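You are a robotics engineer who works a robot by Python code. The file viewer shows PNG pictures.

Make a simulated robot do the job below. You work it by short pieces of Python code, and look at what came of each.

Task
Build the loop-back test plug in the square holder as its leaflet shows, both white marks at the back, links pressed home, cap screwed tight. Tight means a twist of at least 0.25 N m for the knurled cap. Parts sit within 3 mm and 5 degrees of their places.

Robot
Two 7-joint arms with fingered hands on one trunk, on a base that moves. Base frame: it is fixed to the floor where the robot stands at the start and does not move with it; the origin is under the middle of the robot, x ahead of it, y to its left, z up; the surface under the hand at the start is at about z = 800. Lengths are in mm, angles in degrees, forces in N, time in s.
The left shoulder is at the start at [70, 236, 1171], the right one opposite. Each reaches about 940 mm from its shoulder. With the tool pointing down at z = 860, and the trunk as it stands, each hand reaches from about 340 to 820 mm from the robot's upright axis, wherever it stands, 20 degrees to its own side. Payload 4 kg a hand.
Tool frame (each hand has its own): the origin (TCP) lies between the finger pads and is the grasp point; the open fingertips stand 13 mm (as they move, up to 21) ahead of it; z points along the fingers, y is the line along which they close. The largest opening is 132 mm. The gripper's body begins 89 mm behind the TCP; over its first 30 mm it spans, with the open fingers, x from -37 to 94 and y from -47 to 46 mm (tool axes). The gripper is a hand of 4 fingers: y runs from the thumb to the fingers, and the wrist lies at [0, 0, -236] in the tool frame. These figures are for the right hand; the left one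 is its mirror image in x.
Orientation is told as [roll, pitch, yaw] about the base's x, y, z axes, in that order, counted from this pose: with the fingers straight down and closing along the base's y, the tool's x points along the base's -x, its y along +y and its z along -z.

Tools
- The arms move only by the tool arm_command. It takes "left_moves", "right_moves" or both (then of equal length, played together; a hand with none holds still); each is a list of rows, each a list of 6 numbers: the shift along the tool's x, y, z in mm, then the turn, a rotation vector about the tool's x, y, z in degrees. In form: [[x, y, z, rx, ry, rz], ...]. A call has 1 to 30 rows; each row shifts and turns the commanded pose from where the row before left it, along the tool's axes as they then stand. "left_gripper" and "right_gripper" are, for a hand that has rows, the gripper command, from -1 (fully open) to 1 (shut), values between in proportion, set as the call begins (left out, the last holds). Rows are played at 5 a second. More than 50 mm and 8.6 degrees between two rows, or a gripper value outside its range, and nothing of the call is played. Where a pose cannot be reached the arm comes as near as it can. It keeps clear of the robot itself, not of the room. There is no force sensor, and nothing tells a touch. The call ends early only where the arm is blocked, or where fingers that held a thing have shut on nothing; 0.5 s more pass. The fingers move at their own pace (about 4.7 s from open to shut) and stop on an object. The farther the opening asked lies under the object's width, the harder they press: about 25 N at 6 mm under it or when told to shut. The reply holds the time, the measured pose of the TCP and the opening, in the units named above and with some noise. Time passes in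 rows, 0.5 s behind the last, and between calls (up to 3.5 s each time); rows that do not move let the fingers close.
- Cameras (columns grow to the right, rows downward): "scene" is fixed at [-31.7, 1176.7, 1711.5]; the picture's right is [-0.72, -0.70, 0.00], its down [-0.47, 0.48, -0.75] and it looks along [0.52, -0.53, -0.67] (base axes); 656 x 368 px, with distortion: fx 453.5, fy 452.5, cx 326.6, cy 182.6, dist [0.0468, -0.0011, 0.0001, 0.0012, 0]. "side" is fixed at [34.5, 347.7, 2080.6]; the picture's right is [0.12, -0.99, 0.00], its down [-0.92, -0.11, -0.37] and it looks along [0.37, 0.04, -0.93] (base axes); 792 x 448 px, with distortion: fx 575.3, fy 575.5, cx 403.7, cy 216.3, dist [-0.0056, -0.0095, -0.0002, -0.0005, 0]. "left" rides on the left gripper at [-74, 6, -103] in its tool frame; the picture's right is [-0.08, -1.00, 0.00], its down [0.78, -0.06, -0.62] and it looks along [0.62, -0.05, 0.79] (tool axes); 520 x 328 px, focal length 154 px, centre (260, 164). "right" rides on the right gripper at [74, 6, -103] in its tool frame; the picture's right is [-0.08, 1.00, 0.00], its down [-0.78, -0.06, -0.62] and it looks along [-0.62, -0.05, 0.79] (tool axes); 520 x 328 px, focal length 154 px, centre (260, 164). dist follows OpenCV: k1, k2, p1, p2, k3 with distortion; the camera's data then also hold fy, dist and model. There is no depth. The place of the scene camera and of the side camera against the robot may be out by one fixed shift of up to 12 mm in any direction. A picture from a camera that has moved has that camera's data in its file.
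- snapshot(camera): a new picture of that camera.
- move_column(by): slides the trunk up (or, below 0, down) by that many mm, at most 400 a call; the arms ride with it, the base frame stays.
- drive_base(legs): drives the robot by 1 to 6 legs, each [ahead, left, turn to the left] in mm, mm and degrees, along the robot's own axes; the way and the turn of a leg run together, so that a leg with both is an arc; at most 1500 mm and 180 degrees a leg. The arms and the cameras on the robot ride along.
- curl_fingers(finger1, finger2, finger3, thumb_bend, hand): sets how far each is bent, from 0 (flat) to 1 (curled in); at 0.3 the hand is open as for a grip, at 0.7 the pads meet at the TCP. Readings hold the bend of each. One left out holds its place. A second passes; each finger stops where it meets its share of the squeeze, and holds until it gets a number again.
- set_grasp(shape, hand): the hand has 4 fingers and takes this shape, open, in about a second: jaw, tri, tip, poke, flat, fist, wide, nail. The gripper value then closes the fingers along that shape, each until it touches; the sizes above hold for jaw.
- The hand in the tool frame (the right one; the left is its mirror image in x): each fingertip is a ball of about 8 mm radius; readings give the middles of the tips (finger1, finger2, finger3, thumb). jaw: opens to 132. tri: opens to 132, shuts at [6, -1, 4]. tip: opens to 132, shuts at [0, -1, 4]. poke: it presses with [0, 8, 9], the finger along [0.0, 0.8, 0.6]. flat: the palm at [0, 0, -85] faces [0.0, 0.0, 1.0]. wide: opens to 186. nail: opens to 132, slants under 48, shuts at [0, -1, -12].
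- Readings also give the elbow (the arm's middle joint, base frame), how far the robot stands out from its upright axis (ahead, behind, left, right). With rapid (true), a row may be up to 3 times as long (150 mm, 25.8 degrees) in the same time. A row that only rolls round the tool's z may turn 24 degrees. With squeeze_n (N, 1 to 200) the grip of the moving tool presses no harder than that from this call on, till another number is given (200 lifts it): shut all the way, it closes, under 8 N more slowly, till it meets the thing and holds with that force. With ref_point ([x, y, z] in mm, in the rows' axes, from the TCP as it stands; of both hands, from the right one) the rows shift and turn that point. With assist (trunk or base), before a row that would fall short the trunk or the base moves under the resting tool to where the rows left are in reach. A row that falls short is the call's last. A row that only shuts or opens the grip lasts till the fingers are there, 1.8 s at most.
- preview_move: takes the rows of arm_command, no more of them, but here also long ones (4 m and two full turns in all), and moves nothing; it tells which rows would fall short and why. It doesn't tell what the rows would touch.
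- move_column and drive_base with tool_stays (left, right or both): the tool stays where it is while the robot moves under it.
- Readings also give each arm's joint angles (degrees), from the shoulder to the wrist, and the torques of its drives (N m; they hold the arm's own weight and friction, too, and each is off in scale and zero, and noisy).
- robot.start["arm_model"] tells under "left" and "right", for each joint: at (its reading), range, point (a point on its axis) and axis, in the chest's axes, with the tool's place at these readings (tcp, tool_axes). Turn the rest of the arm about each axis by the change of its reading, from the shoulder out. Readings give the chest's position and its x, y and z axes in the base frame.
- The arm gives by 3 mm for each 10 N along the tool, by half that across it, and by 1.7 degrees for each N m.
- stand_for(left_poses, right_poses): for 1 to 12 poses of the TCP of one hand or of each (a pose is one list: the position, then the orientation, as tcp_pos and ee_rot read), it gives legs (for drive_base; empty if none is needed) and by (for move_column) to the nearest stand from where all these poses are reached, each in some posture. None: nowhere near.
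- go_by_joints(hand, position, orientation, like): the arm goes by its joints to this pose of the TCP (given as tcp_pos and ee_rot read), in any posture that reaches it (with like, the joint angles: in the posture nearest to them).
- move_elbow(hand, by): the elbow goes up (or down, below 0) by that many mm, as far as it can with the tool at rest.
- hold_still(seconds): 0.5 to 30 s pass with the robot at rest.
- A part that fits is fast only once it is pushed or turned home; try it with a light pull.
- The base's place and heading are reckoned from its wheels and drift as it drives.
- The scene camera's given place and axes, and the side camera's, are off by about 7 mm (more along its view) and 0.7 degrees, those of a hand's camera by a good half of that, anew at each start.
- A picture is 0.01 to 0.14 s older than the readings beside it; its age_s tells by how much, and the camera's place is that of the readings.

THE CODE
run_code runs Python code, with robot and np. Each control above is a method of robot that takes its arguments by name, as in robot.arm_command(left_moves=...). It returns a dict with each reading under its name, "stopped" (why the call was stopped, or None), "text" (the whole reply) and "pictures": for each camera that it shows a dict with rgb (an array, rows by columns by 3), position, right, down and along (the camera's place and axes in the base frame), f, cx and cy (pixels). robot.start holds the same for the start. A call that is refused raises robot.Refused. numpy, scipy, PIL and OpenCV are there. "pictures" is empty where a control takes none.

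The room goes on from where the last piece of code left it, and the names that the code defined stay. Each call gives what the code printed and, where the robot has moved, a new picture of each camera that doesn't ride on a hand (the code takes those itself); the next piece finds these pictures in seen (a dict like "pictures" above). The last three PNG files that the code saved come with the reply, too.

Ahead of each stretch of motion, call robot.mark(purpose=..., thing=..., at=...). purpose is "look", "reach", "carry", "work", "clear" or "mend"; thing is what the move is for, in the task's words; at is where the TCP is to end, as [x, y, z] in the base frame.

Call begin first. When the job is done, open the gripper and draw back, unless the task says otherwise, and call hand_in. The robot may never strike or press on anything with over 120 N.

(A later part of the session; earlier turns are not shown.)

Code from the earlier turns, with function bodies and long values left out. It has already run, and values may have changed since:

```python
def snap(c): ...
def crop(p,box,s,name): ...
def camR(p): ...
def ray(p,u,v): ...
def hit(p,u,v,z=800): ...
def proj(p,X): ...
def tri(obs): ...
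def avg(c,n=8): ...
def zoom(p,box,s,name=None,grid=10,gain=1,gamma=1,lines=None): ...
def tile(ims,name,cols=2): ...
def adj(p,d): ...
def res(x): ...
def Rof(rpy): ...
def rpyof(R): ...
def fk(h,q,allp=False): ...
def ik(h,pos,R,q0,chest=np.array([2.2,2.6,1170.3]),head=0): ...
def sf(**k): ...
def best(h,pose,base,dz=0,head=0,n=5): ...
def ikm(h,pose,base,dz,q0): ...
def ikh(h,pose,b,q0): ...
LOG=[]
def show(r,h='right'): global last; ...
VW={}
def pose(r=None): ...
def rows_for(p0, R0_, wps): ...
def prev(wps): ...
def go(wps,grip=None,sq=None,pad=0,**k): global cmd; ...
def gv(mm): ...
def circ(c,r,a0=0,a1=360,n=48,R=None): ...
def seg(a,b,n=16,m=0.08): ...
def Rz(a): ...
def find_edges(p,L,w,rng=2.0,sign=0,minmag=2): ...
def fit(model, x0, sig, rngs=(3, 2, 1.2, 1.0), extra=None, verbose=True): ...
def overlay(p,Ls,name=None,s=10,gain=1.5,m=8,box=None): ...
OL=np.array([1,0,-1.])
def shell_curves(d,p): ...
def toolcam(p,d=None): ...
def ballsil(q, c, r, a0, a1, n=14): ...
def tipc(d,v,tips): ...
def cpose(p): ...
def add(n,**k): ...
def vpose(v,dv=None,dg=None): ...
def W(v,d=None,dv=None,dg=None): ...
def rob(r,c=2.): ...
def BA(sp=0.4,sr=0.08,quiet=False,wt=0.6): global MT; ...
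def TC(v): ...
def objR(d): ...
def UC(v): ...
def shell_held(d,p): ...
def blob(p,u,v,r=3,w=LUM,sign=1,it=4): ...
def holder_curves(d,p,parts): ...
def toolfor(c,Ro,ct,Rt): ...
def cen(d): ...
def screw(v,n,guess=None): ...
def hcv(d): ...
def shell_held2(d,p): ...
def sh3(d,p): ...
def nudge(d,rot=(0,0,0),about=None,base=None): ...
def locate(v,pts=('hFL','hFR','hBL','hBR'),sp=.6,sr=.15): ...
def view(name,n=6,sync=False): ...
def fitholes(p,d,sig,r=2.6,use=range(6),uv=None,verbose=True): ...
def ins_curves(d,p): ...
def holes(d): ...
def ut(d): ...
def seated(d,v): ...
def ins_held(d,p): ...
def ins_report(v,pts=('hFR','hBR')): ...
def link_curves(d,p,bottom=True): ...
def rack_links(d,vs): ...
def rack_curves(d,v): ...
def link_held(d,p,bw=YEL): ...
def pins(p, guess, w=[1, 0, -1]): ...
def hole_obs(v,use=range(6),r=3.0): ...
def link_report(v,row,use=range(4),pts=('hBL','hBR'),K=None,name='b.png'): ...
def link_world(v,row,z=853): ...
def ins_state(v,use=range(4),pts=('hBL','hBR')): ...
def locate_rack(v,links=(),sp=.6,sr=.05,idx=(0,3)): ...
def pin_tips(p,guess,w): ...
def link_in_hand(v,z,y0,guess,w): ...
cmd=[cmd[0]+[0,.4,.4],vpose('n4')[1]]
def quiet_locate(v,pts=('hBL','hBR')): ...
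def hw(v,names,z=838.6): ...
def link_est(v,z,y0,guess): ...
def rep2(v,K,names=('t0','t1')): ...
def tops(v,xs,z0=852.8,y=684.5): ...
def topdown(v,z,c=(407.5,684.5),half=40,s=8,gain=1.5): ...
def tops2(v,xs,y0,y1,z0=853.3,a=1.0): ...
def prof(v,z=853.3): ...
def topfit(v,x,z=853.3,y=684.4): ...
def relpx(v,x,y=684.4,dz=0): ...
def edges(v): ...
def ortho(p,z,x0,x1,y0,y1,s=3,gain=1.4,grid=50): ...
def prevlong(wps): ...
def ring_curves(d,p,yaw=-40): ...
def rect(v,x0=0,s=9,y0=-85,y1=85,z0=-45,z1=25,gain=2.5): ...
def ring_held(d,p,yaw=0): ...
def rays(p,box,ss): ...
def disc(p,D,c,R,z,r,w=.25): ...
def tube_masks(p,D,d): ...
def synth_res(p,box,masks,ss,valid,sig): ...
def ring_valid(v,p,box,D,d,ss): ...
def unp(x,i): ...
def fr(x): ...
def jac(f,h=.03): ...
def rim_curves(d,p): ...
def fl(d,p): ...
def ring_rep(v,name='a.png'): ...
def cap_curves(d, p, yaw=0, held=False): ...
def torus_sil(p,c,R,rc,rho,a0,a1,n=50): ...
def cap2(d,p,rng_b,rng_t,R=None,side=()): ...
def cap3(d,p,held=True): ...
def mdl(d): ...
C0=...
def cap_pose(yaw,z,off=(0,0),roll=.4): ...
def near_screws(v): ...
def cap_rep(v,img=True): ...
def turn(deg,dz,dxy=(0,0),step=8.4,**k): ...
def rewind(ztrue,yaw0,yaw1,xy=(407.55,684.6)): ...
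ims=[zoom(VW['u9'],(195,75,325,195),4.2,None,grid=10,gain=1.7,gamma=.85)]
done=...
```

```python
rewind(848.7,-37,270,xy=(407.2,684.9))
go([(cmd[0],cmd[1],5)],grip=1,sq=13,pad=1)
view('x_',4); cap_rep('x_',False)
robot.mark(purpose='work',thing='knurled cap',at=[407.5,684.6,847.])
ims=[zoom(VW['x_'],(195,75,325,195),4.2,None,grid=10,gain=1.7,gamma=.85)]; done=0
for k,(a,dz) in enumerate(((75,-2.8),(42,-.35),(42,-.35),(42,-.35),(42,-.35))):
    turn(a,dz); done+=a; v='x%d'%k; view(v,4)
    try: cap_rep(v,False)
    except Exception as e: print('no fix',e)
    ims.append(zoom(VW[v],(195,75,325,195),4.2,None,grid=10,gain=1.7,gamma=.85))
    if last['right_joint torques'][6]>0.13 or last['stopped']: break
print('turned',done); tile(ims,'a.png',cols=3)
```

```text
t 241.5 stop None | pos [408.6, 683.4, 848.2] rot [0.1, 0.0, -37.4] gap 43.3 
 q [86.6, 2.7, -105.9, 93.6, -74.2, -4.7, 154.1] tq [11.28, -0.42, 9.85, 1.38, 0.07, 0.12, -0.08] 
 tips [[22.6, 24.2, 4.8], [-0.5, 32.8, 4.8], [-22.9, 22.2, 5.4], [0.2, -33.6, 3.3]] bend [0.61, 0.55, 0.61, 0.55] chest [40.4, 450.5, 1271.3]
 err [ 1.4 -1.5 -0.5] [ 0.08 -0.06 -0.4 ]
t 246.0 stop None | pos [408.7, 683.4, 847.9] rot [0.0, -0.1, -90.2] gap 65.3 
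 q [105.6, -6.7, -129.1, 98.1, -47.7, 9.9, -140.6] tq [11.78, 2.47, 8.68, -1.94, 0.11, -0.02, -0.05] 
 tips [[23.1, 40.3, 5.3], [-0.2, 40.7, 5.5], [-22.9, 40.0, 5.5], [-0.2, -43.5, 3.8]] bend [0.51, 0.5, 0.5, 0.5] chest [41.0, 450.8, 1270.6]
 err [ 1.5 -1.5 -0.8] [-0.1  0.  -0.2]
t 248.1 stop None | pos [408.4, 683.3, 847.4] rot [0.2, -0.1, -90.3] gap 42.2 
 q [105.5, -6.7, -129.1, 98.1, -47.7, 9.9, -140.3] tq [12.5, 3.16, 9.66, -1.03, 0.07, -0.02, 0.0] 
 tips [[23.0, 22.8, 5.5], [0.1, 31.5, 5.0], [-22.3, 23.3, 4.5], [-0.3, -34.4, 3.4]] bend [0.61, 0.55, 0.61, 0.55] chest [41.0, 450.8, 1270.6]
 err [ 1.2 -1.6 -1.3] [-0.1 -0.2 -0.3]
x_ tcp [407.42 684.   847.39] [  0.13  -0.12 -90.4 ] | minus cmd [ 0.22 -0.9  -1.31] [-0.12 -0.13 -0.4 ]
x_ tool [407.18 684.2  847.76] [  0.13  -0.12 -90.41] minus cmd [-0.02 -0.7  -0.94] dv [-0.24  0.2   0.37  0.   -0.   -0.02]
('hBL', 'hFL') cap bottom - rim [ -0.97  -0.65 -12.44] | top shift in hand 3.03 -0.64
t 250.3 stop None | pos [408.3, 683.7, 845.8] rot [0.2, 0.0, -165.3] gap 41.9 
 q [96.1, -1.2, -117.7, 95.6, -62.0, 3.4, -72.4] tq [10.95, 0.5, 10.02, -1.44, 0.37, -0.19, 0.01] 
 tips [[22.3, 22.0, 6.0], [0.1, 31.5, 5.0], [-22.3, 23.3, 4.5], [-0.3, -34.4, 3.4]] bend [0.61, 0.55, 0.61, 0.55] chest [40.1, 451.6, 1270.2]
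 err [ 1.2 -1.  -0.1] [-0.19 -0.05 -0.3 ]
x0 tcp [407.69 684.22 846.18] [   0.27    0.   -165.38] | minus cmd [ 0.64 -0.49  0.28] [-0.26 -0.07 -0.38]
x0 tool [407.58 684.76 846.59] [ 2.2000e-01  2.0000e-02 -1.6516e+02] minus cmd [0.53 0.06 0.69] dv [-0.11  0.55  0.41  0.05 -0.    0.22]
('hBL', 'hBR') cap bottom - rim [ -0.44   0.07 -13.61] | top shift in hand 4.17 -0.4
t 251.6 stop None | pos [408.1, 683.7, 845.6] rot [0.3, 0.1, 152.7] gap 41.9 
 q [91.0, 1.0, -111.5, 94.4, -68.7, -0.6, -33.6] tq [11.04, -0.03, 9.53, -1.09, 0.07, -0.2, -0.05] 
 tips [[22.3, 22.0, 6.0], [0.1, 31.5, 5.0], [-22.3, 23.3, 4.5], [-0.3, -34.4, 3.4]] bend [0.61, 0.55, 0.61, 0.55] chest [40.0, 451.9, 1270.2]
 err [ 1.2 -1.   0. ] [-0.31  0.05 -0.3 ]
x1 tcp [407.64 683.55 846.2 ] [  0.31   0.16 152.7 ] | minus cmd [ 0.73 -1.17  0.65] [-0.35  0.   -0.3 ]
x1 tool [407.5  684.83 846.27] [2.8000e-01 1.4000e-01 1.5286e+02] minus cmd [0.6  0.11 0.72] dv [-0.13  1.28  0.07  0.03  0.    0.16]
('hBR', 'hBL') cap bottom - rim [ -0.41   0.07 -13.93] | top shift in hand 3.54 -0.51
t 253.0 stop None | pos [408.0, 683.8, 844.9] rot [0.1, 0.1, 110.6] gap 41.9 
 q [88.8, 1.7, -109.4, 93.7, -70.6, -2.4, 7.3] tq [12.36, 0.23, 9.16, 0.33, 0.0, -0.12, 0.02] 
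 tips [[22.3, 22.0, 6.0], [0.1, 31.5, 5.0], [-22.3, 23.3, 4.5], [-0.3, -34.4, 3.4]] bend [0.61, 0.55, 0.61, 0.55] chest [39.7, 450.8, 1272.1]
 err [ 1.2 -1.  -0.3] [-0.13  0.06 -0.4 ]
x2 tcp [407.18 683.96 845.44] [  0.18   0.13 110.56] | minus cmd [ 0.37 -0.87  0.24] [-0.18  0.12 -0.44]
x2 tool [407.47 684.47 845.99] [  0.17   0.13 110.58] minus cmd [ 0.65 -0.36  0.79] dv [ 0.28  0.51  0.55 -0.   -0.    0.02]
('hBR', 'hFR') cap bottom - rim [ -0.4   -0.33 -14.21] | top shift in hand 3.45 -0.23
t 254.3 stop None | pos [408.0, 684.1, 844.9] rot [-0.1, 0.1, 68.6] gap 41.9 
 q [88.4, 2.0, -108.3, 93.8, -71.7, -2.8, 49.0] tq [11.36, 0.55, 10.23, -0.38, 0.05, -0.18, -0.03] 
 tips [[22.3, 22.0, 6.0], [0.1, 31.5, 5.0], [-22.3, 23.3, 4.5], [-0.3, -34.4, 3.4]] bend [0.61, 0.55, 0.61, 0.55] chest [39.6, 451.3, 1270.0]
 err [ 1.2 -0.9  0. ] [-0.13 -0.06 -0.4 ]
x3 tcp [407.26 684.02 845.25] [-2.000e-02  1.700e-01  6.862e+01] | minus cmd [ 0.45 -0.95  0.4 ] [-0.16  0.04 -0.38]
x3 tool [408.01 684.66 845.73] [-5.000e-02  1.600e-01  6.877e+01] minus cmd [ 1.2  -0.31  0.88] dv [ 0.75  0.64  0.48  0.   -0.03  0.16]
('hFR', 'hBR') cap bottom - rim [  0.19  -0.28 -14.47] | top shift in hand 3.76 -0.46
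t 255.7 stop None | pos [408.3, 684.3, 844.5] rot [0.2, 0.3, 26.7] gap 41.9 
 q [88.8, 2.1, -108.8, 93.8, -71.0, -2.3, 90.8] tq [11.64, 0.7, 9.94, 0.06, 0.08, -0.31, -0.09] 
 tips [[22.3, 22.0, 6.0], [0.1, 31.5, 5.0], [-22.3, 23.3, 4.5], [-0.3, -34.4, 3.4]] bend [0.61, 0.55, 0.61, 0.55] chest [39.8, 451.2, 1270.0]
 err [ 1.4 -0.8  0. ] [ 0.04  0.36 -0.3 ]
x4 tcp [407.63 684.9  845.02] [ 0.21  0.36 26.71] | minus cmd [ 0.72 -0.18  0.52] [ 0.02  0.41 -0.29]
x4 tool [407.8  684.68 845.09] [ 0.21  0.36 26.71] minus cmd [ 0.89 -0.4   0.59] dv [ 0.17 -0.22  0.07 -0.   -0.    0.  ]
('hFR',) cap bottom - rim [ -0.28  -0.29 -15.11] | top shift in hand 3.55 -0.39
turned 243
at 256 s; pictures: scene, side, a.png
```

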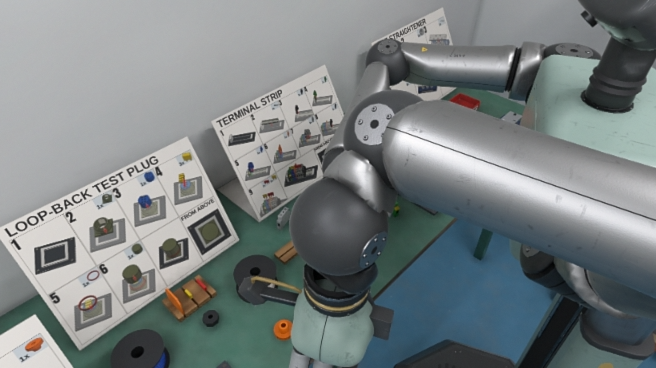

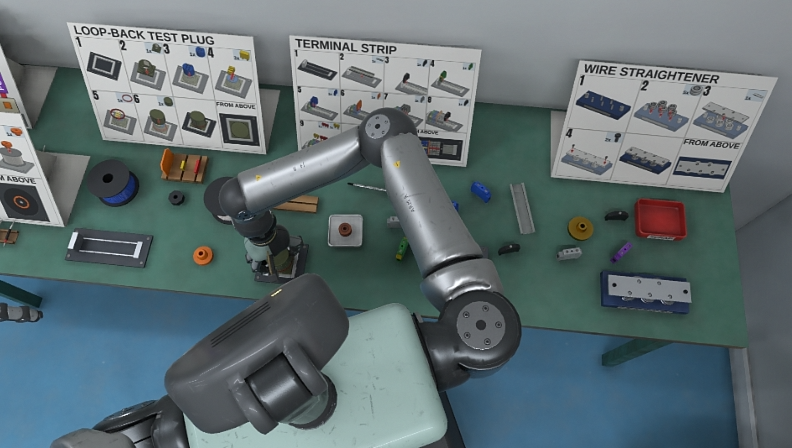

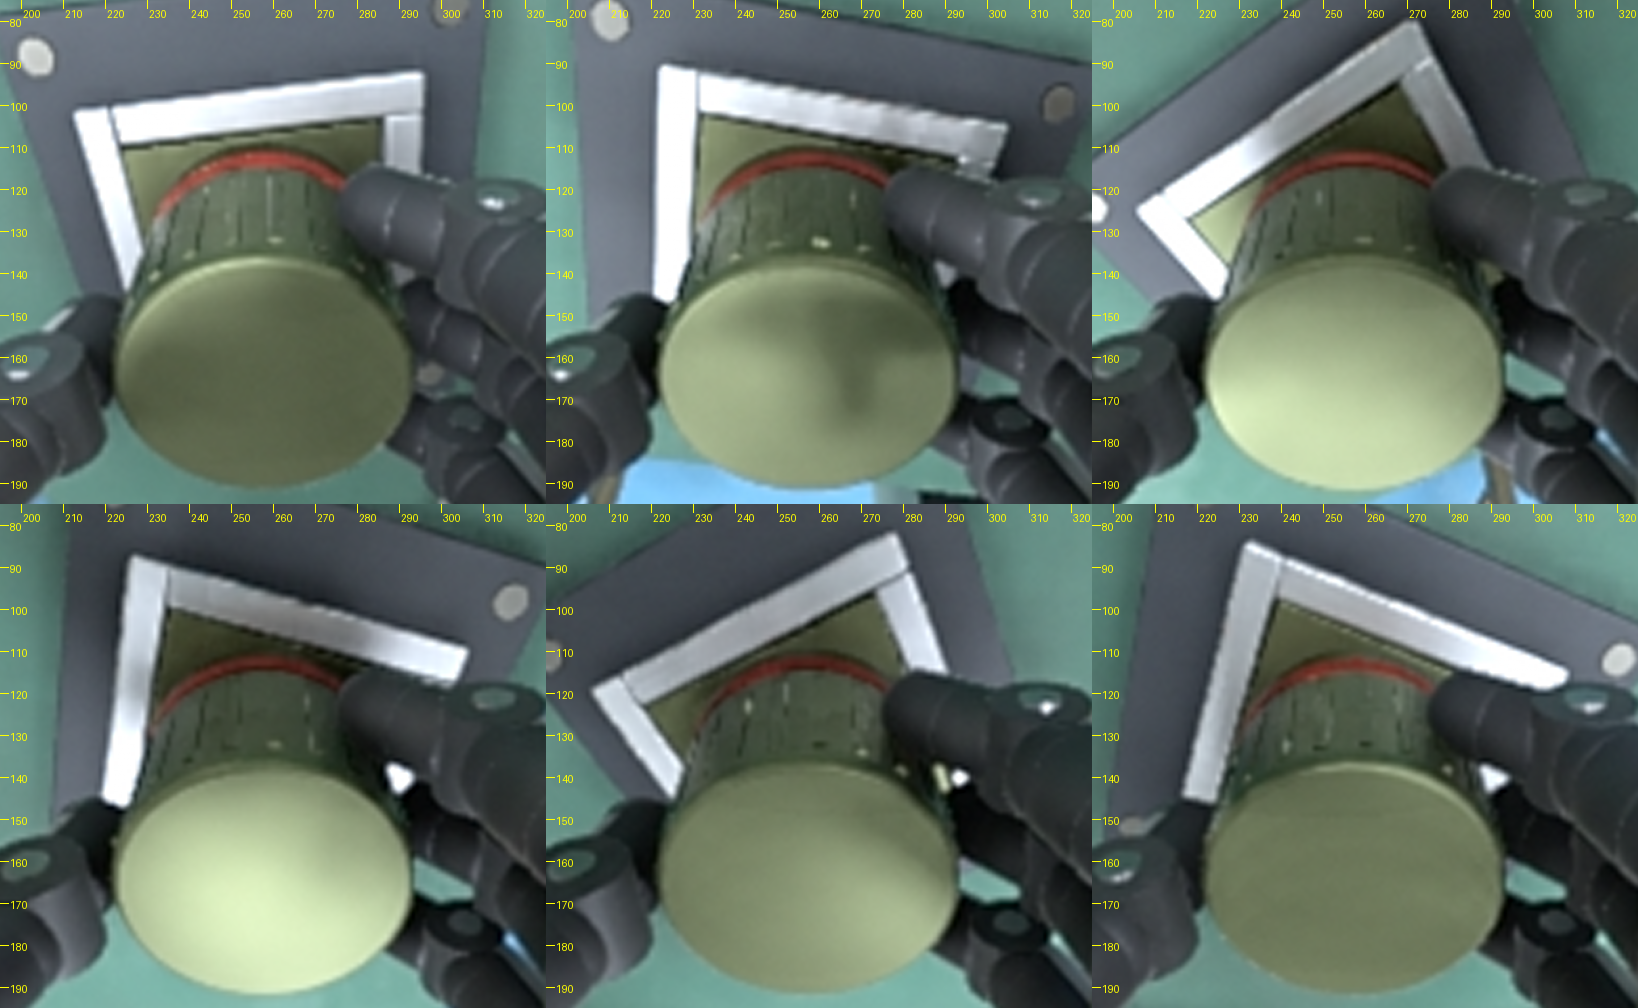

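```python
ims=[]; done=0
for k,(a,dz) in enumerate(((33,-.9),(25,-.2),(17,-.15))):
    turn(a,dz); done+=a; v='y%d'%k; view(v,4)
    try: cap_rep(v,False)
    except Exception as e: print('no fix',e)
    ims.append(zoom(VW[v],(195,75,325,195),4.2,None,grid=10,gain=1.7,gamma=.85))
    if last['right_joint torques'][6]>0.13 or last['stopped']: break
print('turned',done); tile(ims,'a.png',cols=3)
```

```text
t 256.8 stop None | pos [407.3, 684.0, 844.4] rot [0.1, 0.1, -6.3] gap 41.9 
 q [87.8, 2.2, -108.1, 93.6, -71.7, -3.5, 123.5] tq [10.9, -0.21, 9.02, 0.15, -0.06, 0.07, -0.08] 
 tips [[22.3, 22.0, 6.0], [0.1, 31.5, 5.0], [-22.3, 23.3, 4.5], [-0.3, -34.4, 3.4]] bend [0.61, 0.55, 0.61, 0.55] chest [40.3, 451.0, 1272.4]
 err [ 0.3 -1.1  0.8] [ 0.11  0.09 -0.3 ]
y0 tcp [407.06 684.41 844.65] [ 0.13  0.08 -6.33] | minus cmd [ 0.04 -0.69  1.05] [ 0.14  0.07 -0.33]
y0 tool [407.62 684.65 845.13] [ 0.12  0.08 -6.28] minus cmd [ 0.6  -0.45  1.53] dv [ 0.56  0.24  0.48 -0.01 -0.    0.05]
('hFL', 'hFR') cap bottom - rim [ -0.43  -0.29 -15.07] | top shift in hand -1.7 5.82
t 257.8 stop None | pos [407.4, 684.0, 844.3] rot [0.3, 0.2, -31.3] gap 41.9 
 q [88.2, 2.3, -108.4, 94.0, -71.3, -3.3, 148.8] tq [10.54, 0.61, 9.04, 0.12, -0.02, 0.12, -0.08] 
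 tips [[22.3, 22.0, 6.0], [0.1, 31.5, 5.0], [-22.3, 23.3, 4.5], [-0.3, -34.4, 3.4]] bend [0.61, 0.55, 0.61, 0.55] chest [39.9, 451.1, 1271.1]
 err [ 0.3 -1.1  0.9] [ 0.36  0.02 -0.3 ]
y1 tcp [406.54 684.62 844.37] [  0.25   0.23 -31.3 ] | minus cmd [-0.56 -0.45  0.97] [ 0.33  0.07 -0.3 ]
y1 tool [407.6  684.15 845.15] [  0.22   0.22 -31.13] minus cmd [ 0.5  -0.92  1.75] dv [ 1.06 -0.47  0.78 -0.03 -0.    0.17]
('hFL', 'hFR') cap bottom - rim [ -0.53  -0.7  -15.05] | top shift in hand 3.98 -0.38
t 258.7 stop None | pos [407.5, 683.9, 844.1] rot [0.4, -0.1, -48.1] gap 41.9 
 q [86.2, 2.6, -105.9, 93.5, -74.1, -5.3, 164.9] tq [9.2, -0.43, 8.27, 0.91, 0.11, 0.1, -0.02] 
 tips [[22.3, 22.0, 6.0], [0.1, 31.5, 5.0], [-22.3, 23.3, 4.5], [-0.3, -34.4, 3.4]] bend [0.61, 0.55, 0.61, 0.55] chest [39.6, 451.2, 1271.2]
 err [ 0.4 -1.1  0.9] [ 0.19 -0.36 -0.1 ]
y2 tcp [407.37 684.16 844.65] [  0.36  -0.1  -48.14] | minus cmd [ 0.22 -0.88  1.4 ] [ 0.16 -0.33 -0.14]
y2 tool [407.65 684.43 844.63] [  0.36  -0.1  -48.15] minus cmd [ 0.5  -0.6   1.38] dv [ 0.28  0.27 -0.02  0.   -0.   -0.  ]
('hFL',) cap bottom - rim [ -0.36  -0.43 -15.58] | top shift in hand 3.78 0.05
turned 75
at 259 s; pictures: scene, side, a.png
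```

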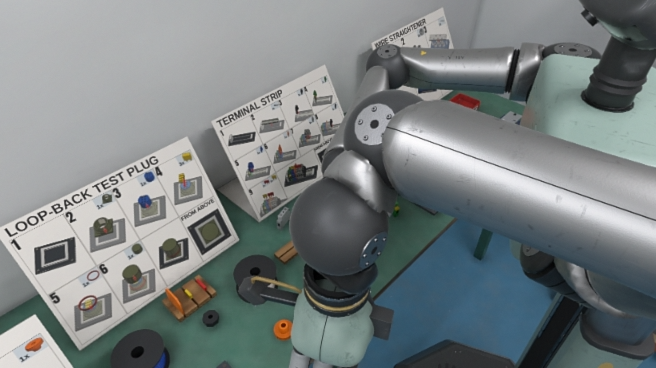

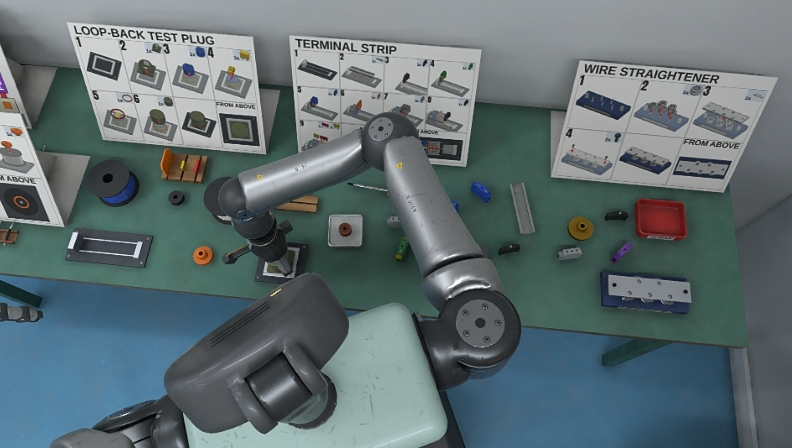

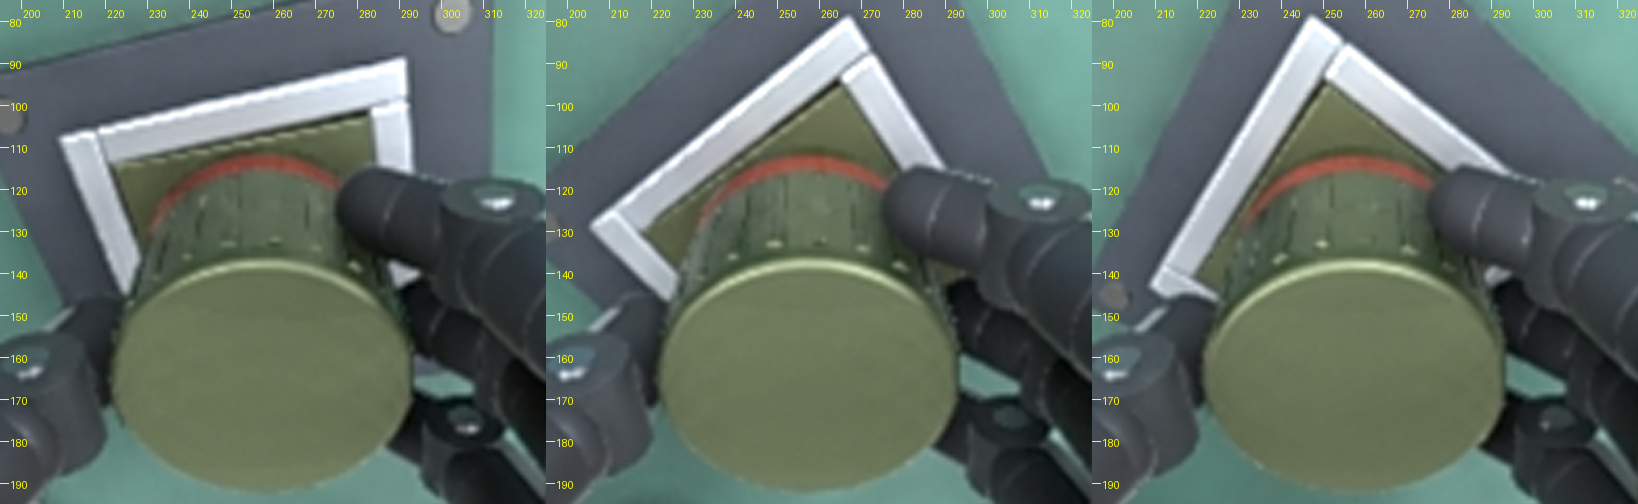

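```python
def cap_height(v):
    p=W(v); t,R=vpose(v); yaw=rpyof(R)[2]; Ry=Rz(yaw)
    def m(d):
        c=np.array([d['x'],d['y'],d['z']]); 
        return [(p,torus_sil(p,c+[0,0,C0['H']-C0['rho']],Ry,C0['r']-C0['rho'],C0['rho'],-55,38),OL,0)]
    best=None
    for z0 in(824,827,830):
        e=Ry@[0,1,0]
        d=fit(lambda d:m(dict(x=407.55+d['s']*e[0],y=684.45+d['s']*e[1],z=d['z'])),dict(s=0,z=z0),dict(s=1,z=5),rngs=(3,2,1.5,1.2),verbose=False); best=(best or [])+[d['z']]
    # width of the red band at the near side
    a=p['f32'][100:125,252:263].mean(1); cr=a[:,0]-a[:,1]; base=np.median(cr); 
    return round(float(np.median(best)),2),round(float((cr-base).clip(0)[5:20].sum()/(cr-base).max()),2)
ang=dict(u3=0,u4=0,u5=90,u6=200,u7=320,u8=320,u9=320,w0=387,w1=454,w2=521,w3=580,w4=639,x_=639,x0=714,x1=756,x2=798,x3=840,x4=882,y0=915,y1=940,y2=957)
for v,a in ang.items(): print(v,a,cap_height(v))
l=avg('left',8); zoom(l,(385,10,465,80),12,'a.png',grid=10,gain=1.3)
```

```text
u3 0 (831.18, 4.66)
u4 0 (830.06, 4.4)
u5 90 (829.31, 4.54)
u6 200 (829.3, 4.09)
u7 320 (828.29, 4.1)
u8 320 (828.45, 3.85)
u9 320 (828.58, 3.92)
w0 387 (828.68, 4.37)
w1 454 (827.85, 3.65)
w2 521 (827.24, 4.1)
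w3 580 (826.87, 3.54)
w4 639 (826.58, 3.7)
x_ 639 (826.95, 3.81)
x0 714 (825.8, 3.84)
x1 756 (826.15, 3.55)
x2 798 (825.56, 3.38)
x3 840 (825.36, 3.39)
x4 882 (824.78, 3.57)
y0 915 (824.88, 3.55)
y1 940 (825.03, 3.49)
y2 957 (824.67, 3.43)
at 259 s; pictures: a.png
```

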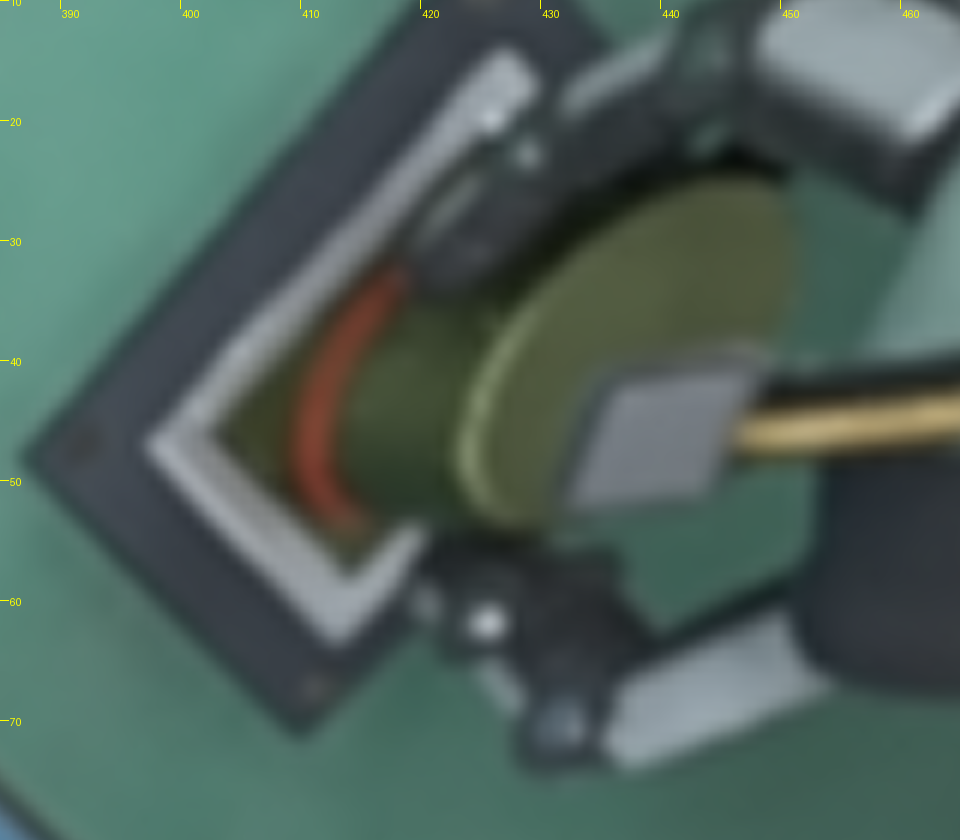

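```python
rewind(845.4,-48,275,xy=(407.1,685.1))
go([(cmd[0]+[0,0,2],cmd[1],5)],grip=1,sq=13,pad=7)
view('z_',4)
robot.mark(purpose='work',thing='knurled cap',at=[407.5,684.6,846.])
ims=[zoom(VW['z_'],(195,75,325,195),4.2,None,grid=10,gain=1.7,gamma=.85)]; done=0
if last['right_finger_gap']<46:
  for k,(a,dz) in enumerate(((100,-3.3),(33,-.2),(33,-.2),(33,-.2),(42,-.25))):
    turn(a,dz); done+=a; v='z%d'%k; view(v,4)
    try: quiet_locate(v,near_screws(v)); print('cap',cap_height(v))
    except Exception as e: print('no fix',e)
    ims.append(zoom(VW[v],(195,75,325,195),4.2,None,grid=10,gain=1.7,gamma=.85))
    if last['right_joint torques'][6]>0.11 or last['stopped']: break
print('turned',done); tile(ims,'a.png',cols=3)
```

```text
t 259.3 stop None | pos [407.5, 683.9, 844.4] rot [0.4, -0.1, -48.3] gap 41.9 
 q [86.2, 2.7, -105.8, 93.6, -74.2, -5.2, 165.0] tq [11.45, -0.27, 9.81, 1.13, -0.01, 0.17, 0.07] 
 tips [[22.3, 22.0, 6.0], [0.1, 31.5, 5.0], [-22.3, 23.3, 4.5], [-0.3, -34.4, 3.4]] bend [0.61, 0.55, 0.61, 0.55] chest [40.1, 451.4, 1271.0]
 err [ 0.4 -1.2 -1. ] [ 0.19 -0.36 -0.3 ]
t 263.8 stop None | pos [405.8, 685.4, 843.1] rot [0.2, 0.1, -85.0] gap 65.9 
 q [106.9, -8.3, -131.5, 98.4, -44.6, 10.4, -144.2] tq [12.48, 2.76, 8.58, -2.1, 0.12, -0.1, -0.22] 
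 tips [[23.0, 41.3, 5.4], [-0.1, 41.6, 5.0], [-23.1, 39.9, 5.0], [0.8, -43.5, 3.6]] bend [0.5, 0.5, 0.5, 0.5] chest [40.7, 452.1, 1269.7]
 err [-1.3  0.3 -2.3] [ 0.12 -0.19 -0.  ]
t 265.9 stop None | pos [408.0, 686.2, 846.0] rot [0.3, -0.1, -85.1] gap 43.1 
 q [107.1, -8.2, -131.4, 98.6, -44.7, 10.5, -144.0] tq [12.73, 2.29, 8.48, -1.32, 0.13, 0.09, 0.01] 
 tips [[22.2, 24.1, 5.1], [0.2, 32.6, 4.3], [-23.1, 24.6, 5.6], [-0.1, -34.0, 2.1]] bend [0.61, 0.55, 0.61, 0.55] chest [41.1, 452.0, 1269.7]
 err [ 0.9  1.1 -1.4] [-0.07 -0.31 -0.1 ]
z_ tcp [407.39 685.85 845.56] [ 2.700e-01 -3.000e-02 -8.513e+01] | minus cmd [ 0.29  0.75 -1.84] [-0.   -0.27 -0.13]
t 268.8 stop None | pos [408.1, 685.1, 845.0] rot [0.0, -0.3, 174.6] gap 42.8 
 q [94.4, -0.1, -115.9, 95.4, -63.6, 2.1, -53.6] tq [10.76, 0.36, 8.69, -1.4, 0.33, -0.27, 0.01] 
 tips [[23.5, 23.0, 5.2], [0.2, 32.6, 4.3], [-23.5, 23.0, 4.9], [-0.1, -34.0, 2.1]] bend [0.61, 0.55, 0.61, 0.55] chest [39.3, 452.8, 1270.2]
 err [1.2 0.2 0.9] [ 0.03  0.3  -0.4 ]
z0 tcp [407.5  684.69 844.31] [-3.0000e-02 -2.3000e-01  1.7459e+02] | minus cmd [ 0.61 -0.19  0.21] [ 0.05  0.23 -0.41]
z0 tool [407.46 684.38 844.85] [-2.0000e-02 -2.3000e-01  1.7458e+02] minus cmd [ 0.58 -0.51  0.75] dv [-0.04 -0.32  0.54 -0.   -0.   -0.01]
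cap (824.31, 4.01)
t 270.0 stop None | pos [407.9, 685.1, 844.7] rot [-0.1, 0.1, 141.9] gap 42.8 
 q [91.0, 1.0, -112.0, 94.6, -68.0, -0.9, -22.7] tq [10.63, 0.46, 8.7, -0.04, 0.15, -0.24, -0.05] 
 tips [[23.5, 23.0, 5.2], [0.2, 32.6, 4.3], [-23.5, 23.0, 4.9], [-0.1, -34.0, 2.1]] bend [0.61, 0.55, 0.61, 0.55] chest [40.3, 450.5, 1270.9]
 err [1.1 0.2 0.8] [ 0.02 -0.14 -0.1 ]
z1 tcp [407.72 684.87 845.03] [-1.000e-01  1.100e-01  1.419e+02] | minus cmd [ 0.94 -0.05  1.13] [ 0.01 -0.15 -0.1 ]
z1 tool [407.31 684.69 844.38] [-1.0000e-01  1.0000e-01  1.4198e+02] minus cmd [ 0.54 -0.24  0.48] dv [-0.4  -0.18 -0.65  0.    0.01  0.08]
cap (824.17, 3.53)
t 271.1 stop None | pos [407.6, 683.0, 843.0] rot [0.0, 0.2, 109.1] gap 42.0 
 q [87.1, 2.2, -107.4, 93.4, -72.9, -4.0, 7.9] tq [11.42, -0.23, 10.94, 0.72, 0.48, -0.25, 0.39] 
 tips [[23.2, 20.7, 3.8], [-0.2, 32.8, 5.1], [-22.9, 23.6, 5.9], [-0.1, -34.0, 2.1]] bend [0.63, 0.55, 0.61, 0.55] chest [40.7, 450.6, 1270.8]
 err [ 0.9 -2.  -0.7] [-0.19 -0.07  0.1 ]
z2 tcp [406.85 683.05 842.7 ] [-2.0000e-02  2.5000e-01  1.0915e+02] | minus cmd [ 0.14 -1.97 -1.  ] [-0.23 -0.11  0.15]
z2 tool [407.74 683.32 843.16] [-4.0000e-02  2.6000e-01  1.0921e+02] minus cmd [ 1.03 -1.7  -0.54] dv [ 0.88  0.27  0.46 -0.   -0.02  0.06]
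cap (824.0, 3.61)
turned 166
at 271 s; pictures: scene, side, a.png
```

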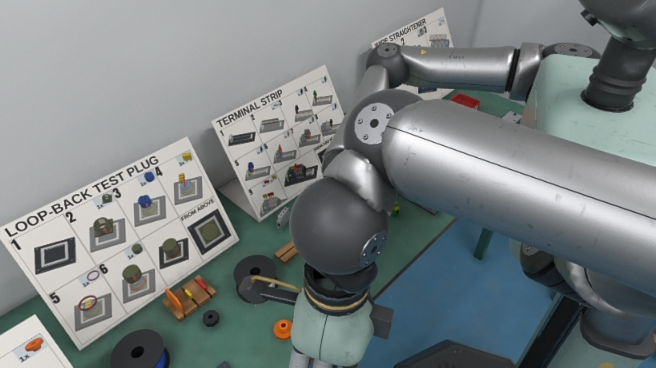

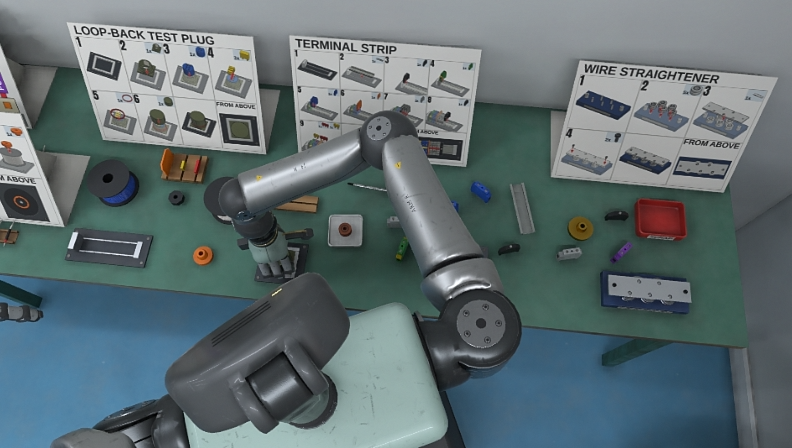

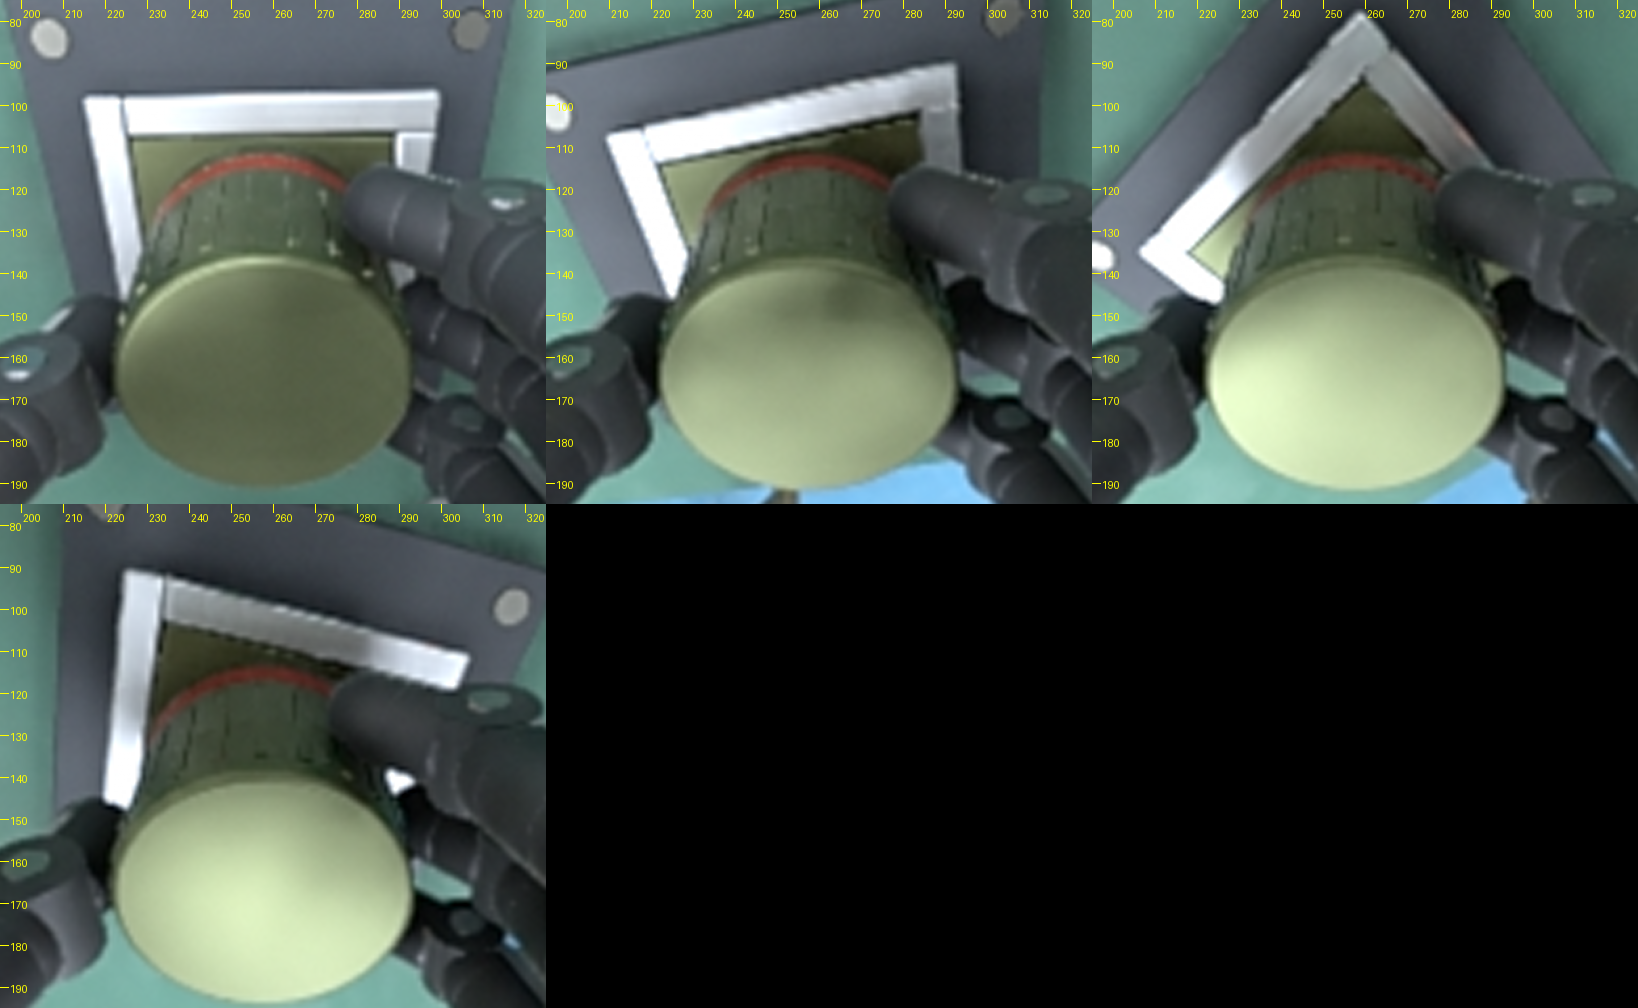

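```python
turn(9,-2.2,step=3,sq=17)
view('z3',6); quiet_locate('z3',near_screws('z3')); print('cap',cap_height('z3'))
print('j7 free mean',np.mean([r['right_joint torques'][6] for r in LOG[-60:-35]]).round(3),'running mean',np.mean([r['right_joint torques'][6] for r in LOG[-28:-2]]).round(3))
tile([zoom(VW[v],(205,85,315,200),5,None,grid=10,gain=2.2,gamma=.85) for v in('z1','z2','z3')],'a.png',cols=3)
```

```text
t 272.0 stop None | pos [406.2, 682.8, 841.3] rot [0.0, 0.4, 101.1] gap 42.4 
 q [89.0, 1.5, -110.0, 93.8, -70.3, -2.3, 17.0] tq [10.76, -0.14, 9.45, -0.71, 0.68, -0.13, 0.49] 
 tips [[23.3, 19.5, 4.1], [-0.2, 32.8, 5.1], [-22.7, 23.0, 4.5], [0.5, -32.2, 2.4]] bend [0.63, 0.56, 0.61, 0.55] chest [40.4, 450.5, 1271.4]
 err [-0.5 -2.2 -0.2] [-0.39 -0.07  1.1 ]
z3 tcp [406.78 682.58 842.17] [-6.0000e-02  3.5000e-01  1.0106e+02] | minus cmd [ 0.07 -2.47  0.67] [-0.33 -0.12  1.06]
z3 tool [407.8  683.34 842.29] [-9.0000e-02  3.5000e-01  1.0119e+02] minus cmd [ 1.09 -1.71  0.79] dv [ 1.02  0.76  0.12  0.   -0.03  0.13]
cap (823.97, 3.57)
j7 free mean -0.078 running mean -0.036
at 272 s; pictures: scene, side, a.png
```

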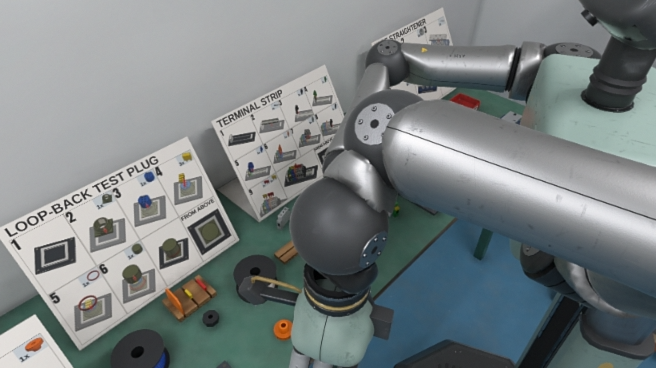

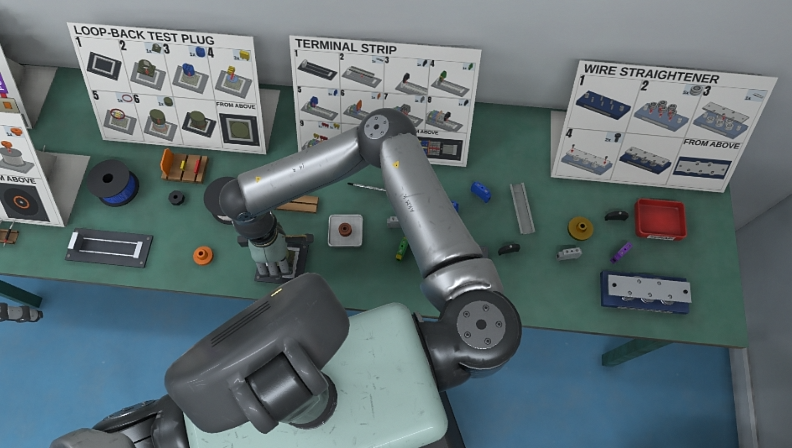

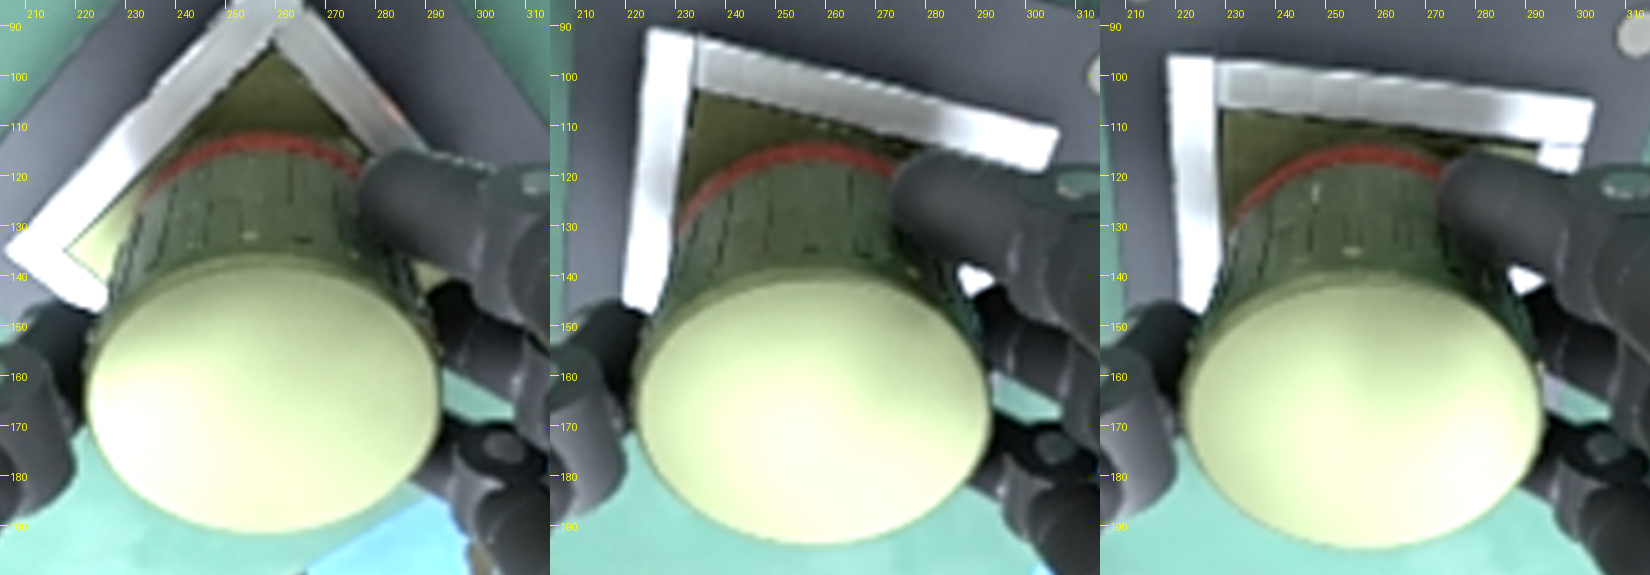

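```python
robot.mark(purpose='clear',thing='knurled cap',at=[470.,600.,990.])
go([(*nudge([0.2,-1.0,0.5],rot=(0,0,1.0)),2)])
go([(cmd[0],cmd[1],5)],grip=gv(75))
view('e1',6); quiet_locate('e1',near_screws('e1')); print('cap',cap_height('e1'))
zoom(VW['e1'],(185,70,335,205),7,'a.png',grid=10,gain=1.6,gamma=.9)
```

```text
t 272.5 stop None | pos [406.2, 682.7, 841.2] rot [0.0, 0.0, 101.6] gap 42.4 
 q [89.1, 1.8, -110.0, 94.1, -70.0, -2.4, 16.6] tq [10.87, 0.02, 8.61, 0.53, 0.45, -0.05, 0.4] 
 tips [[23.3, 19.5, 4.1], [-0.2, 32.8, 5.1], [-22.7, 23.0, 4.5], [0.5, -32.2, 2.4]] bend [0.63, 0.56, 0.61, 0.55] chest [40.4, 450.4, 1271.3]
 err [-0.7 -1.3 -0.8] [-0.  -0.   0.6]
t 274.1 stop None | pos [406.6, 684.5, 840.3] rot [-0.2, -0.1, 100.8] gap 75.3 
 q [88.8, 1.7, -110.2, 94.1, -69.8, -2.9, 17.4] tq [12.79, -0.12, 11.77, 0.51, 0.08, -0.01, -0.08] 
 tips [[23.5, 46.0, 4.0], [0.1, 46.4, 5.1], [-22.8, 45.4, 5.1], [0.1, -47.7, 3.5]] bend [0.47, 0.47, 0.47, 0.47] chest [39.3, 452.3, 1269.5]
 err [-0.3  0.5 -1.7] [ 0.14 -0.18 -0.2 ]
e1 tcp [406.52 683.9  839.98] [-1.5000e-01 -1.0000e-01  1.0078e+02] | minus cmd [-0.39 -0.14 -2.02] [ 0.13 -0.13 -0.22]
e1 tool [407.29 683.82 839.67] [-1.6000e-01 -1.0000e-01  1.0079e+02] minus cmd [ 0.39 -0.23 -2.33] dv [ 0.78 -0.09 -0.3   0.   -0.01  0.02]
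cap (824.24, 3.72)
at 274 s; pictures: scene, side, a.png
```

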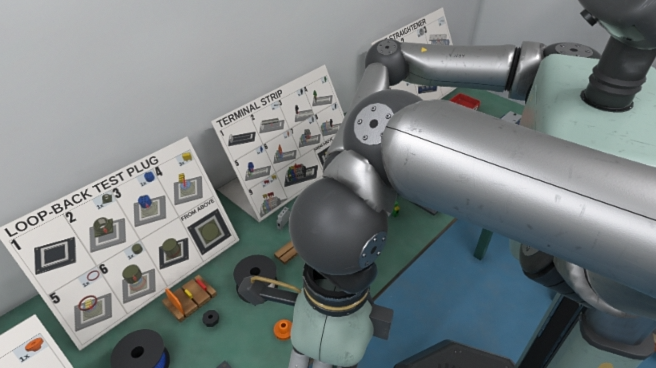

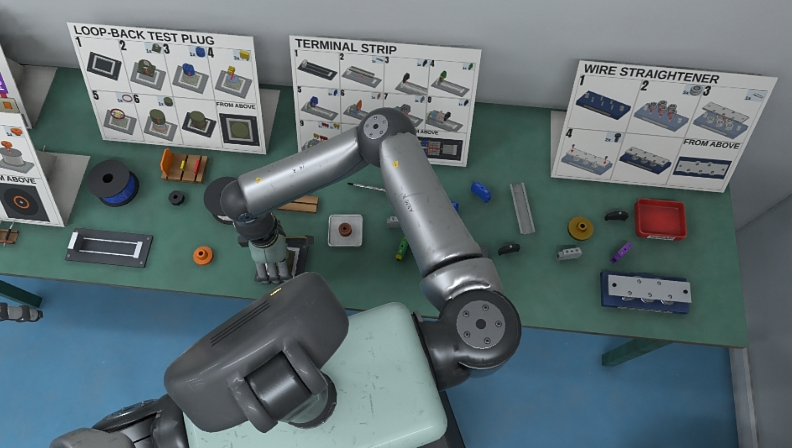

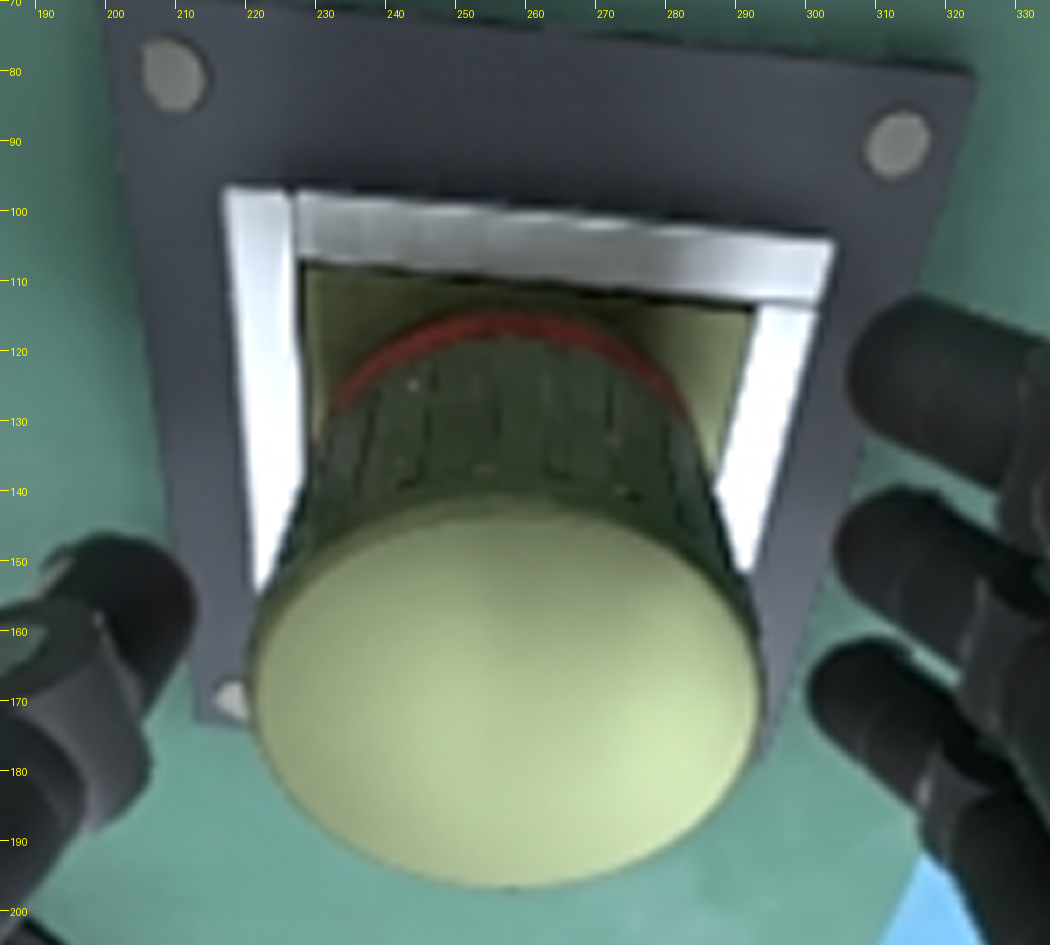

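```python
c=cmd[0].copy(); end=np.array([430.,625.,990.])
robot.mark(purpose='clear',thing='knurled cap',at=end.tolist())
path=[(c+[0,0,50],cmd[1],17),(c+[5,-14,100],cmd[1],27),(end,cmd[1],30)]
prev(path); go(path,grip=-1)
view('e2',8)
s1_=avg('side',8); s0_=dict(robot.start['pictures']['side'])
tile([zoom(q,(0,90,792,340),2,None,grid=0,gain=1.3) for q in(s0_,s1_)],'a.png',cols=1)
p=W('e2'); u,w=proj(p,np.array([[407.6,684.5,825]]))[0].astype(int)
tile([zoom(p,(u-45,w-45,u+45,w+45),8,None,gain=1.4),zoom(avg('left',8),(378,0,468,90),8,None,gain=1.3)],'b.png')
zoom(avg('scene',8),(0,130,250,355),5,'c.png',grid=0,gain=1.15)
```

```text
8 rows: every row is in reach
right fingertips at the last pose, as now bent (base frame): [[390.0, 593.0, 983.0], [385.0, 615.0, 983.0], [381.0, 638.0, 983.0], [478.0, 633.0, 985.0]]
t 276.3 stop None | pos [430.6, 625.0, 988.7] rot [-0.2, -0.1, 100.8] gap 131.9 
 q [111.9, 13.3, -108.7, 113.2, -69.2, 13.9, 24.3] tq [11.61, 1.95, 10.8, -2.4, -0.03, 0.05, -0.11] 
 tips [[23.4, 73.7, 5.8], [-0.1, 73.7, 4.8], [-23.2, 73.9, 4.5], [0.6, -76.8, 3.1]] bend [0.29, 0.3, 0.3, 0.3] chest [40.7, 451.8, 1271.2]
 err [ 0.6  0.  -1.3] [ 0.14 -0.18 -0.2 ]
e2 tcp [430.19 625.11 988.17] [-2.2000e-01 -1.0000e-01  1.0086e+02] | minus cmd [ 0.19  0.11 -1.83] [ 0.14 -0.2  -0.14]
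at 276 s; pictures: scene, side, a.png, b.png, c.png
```

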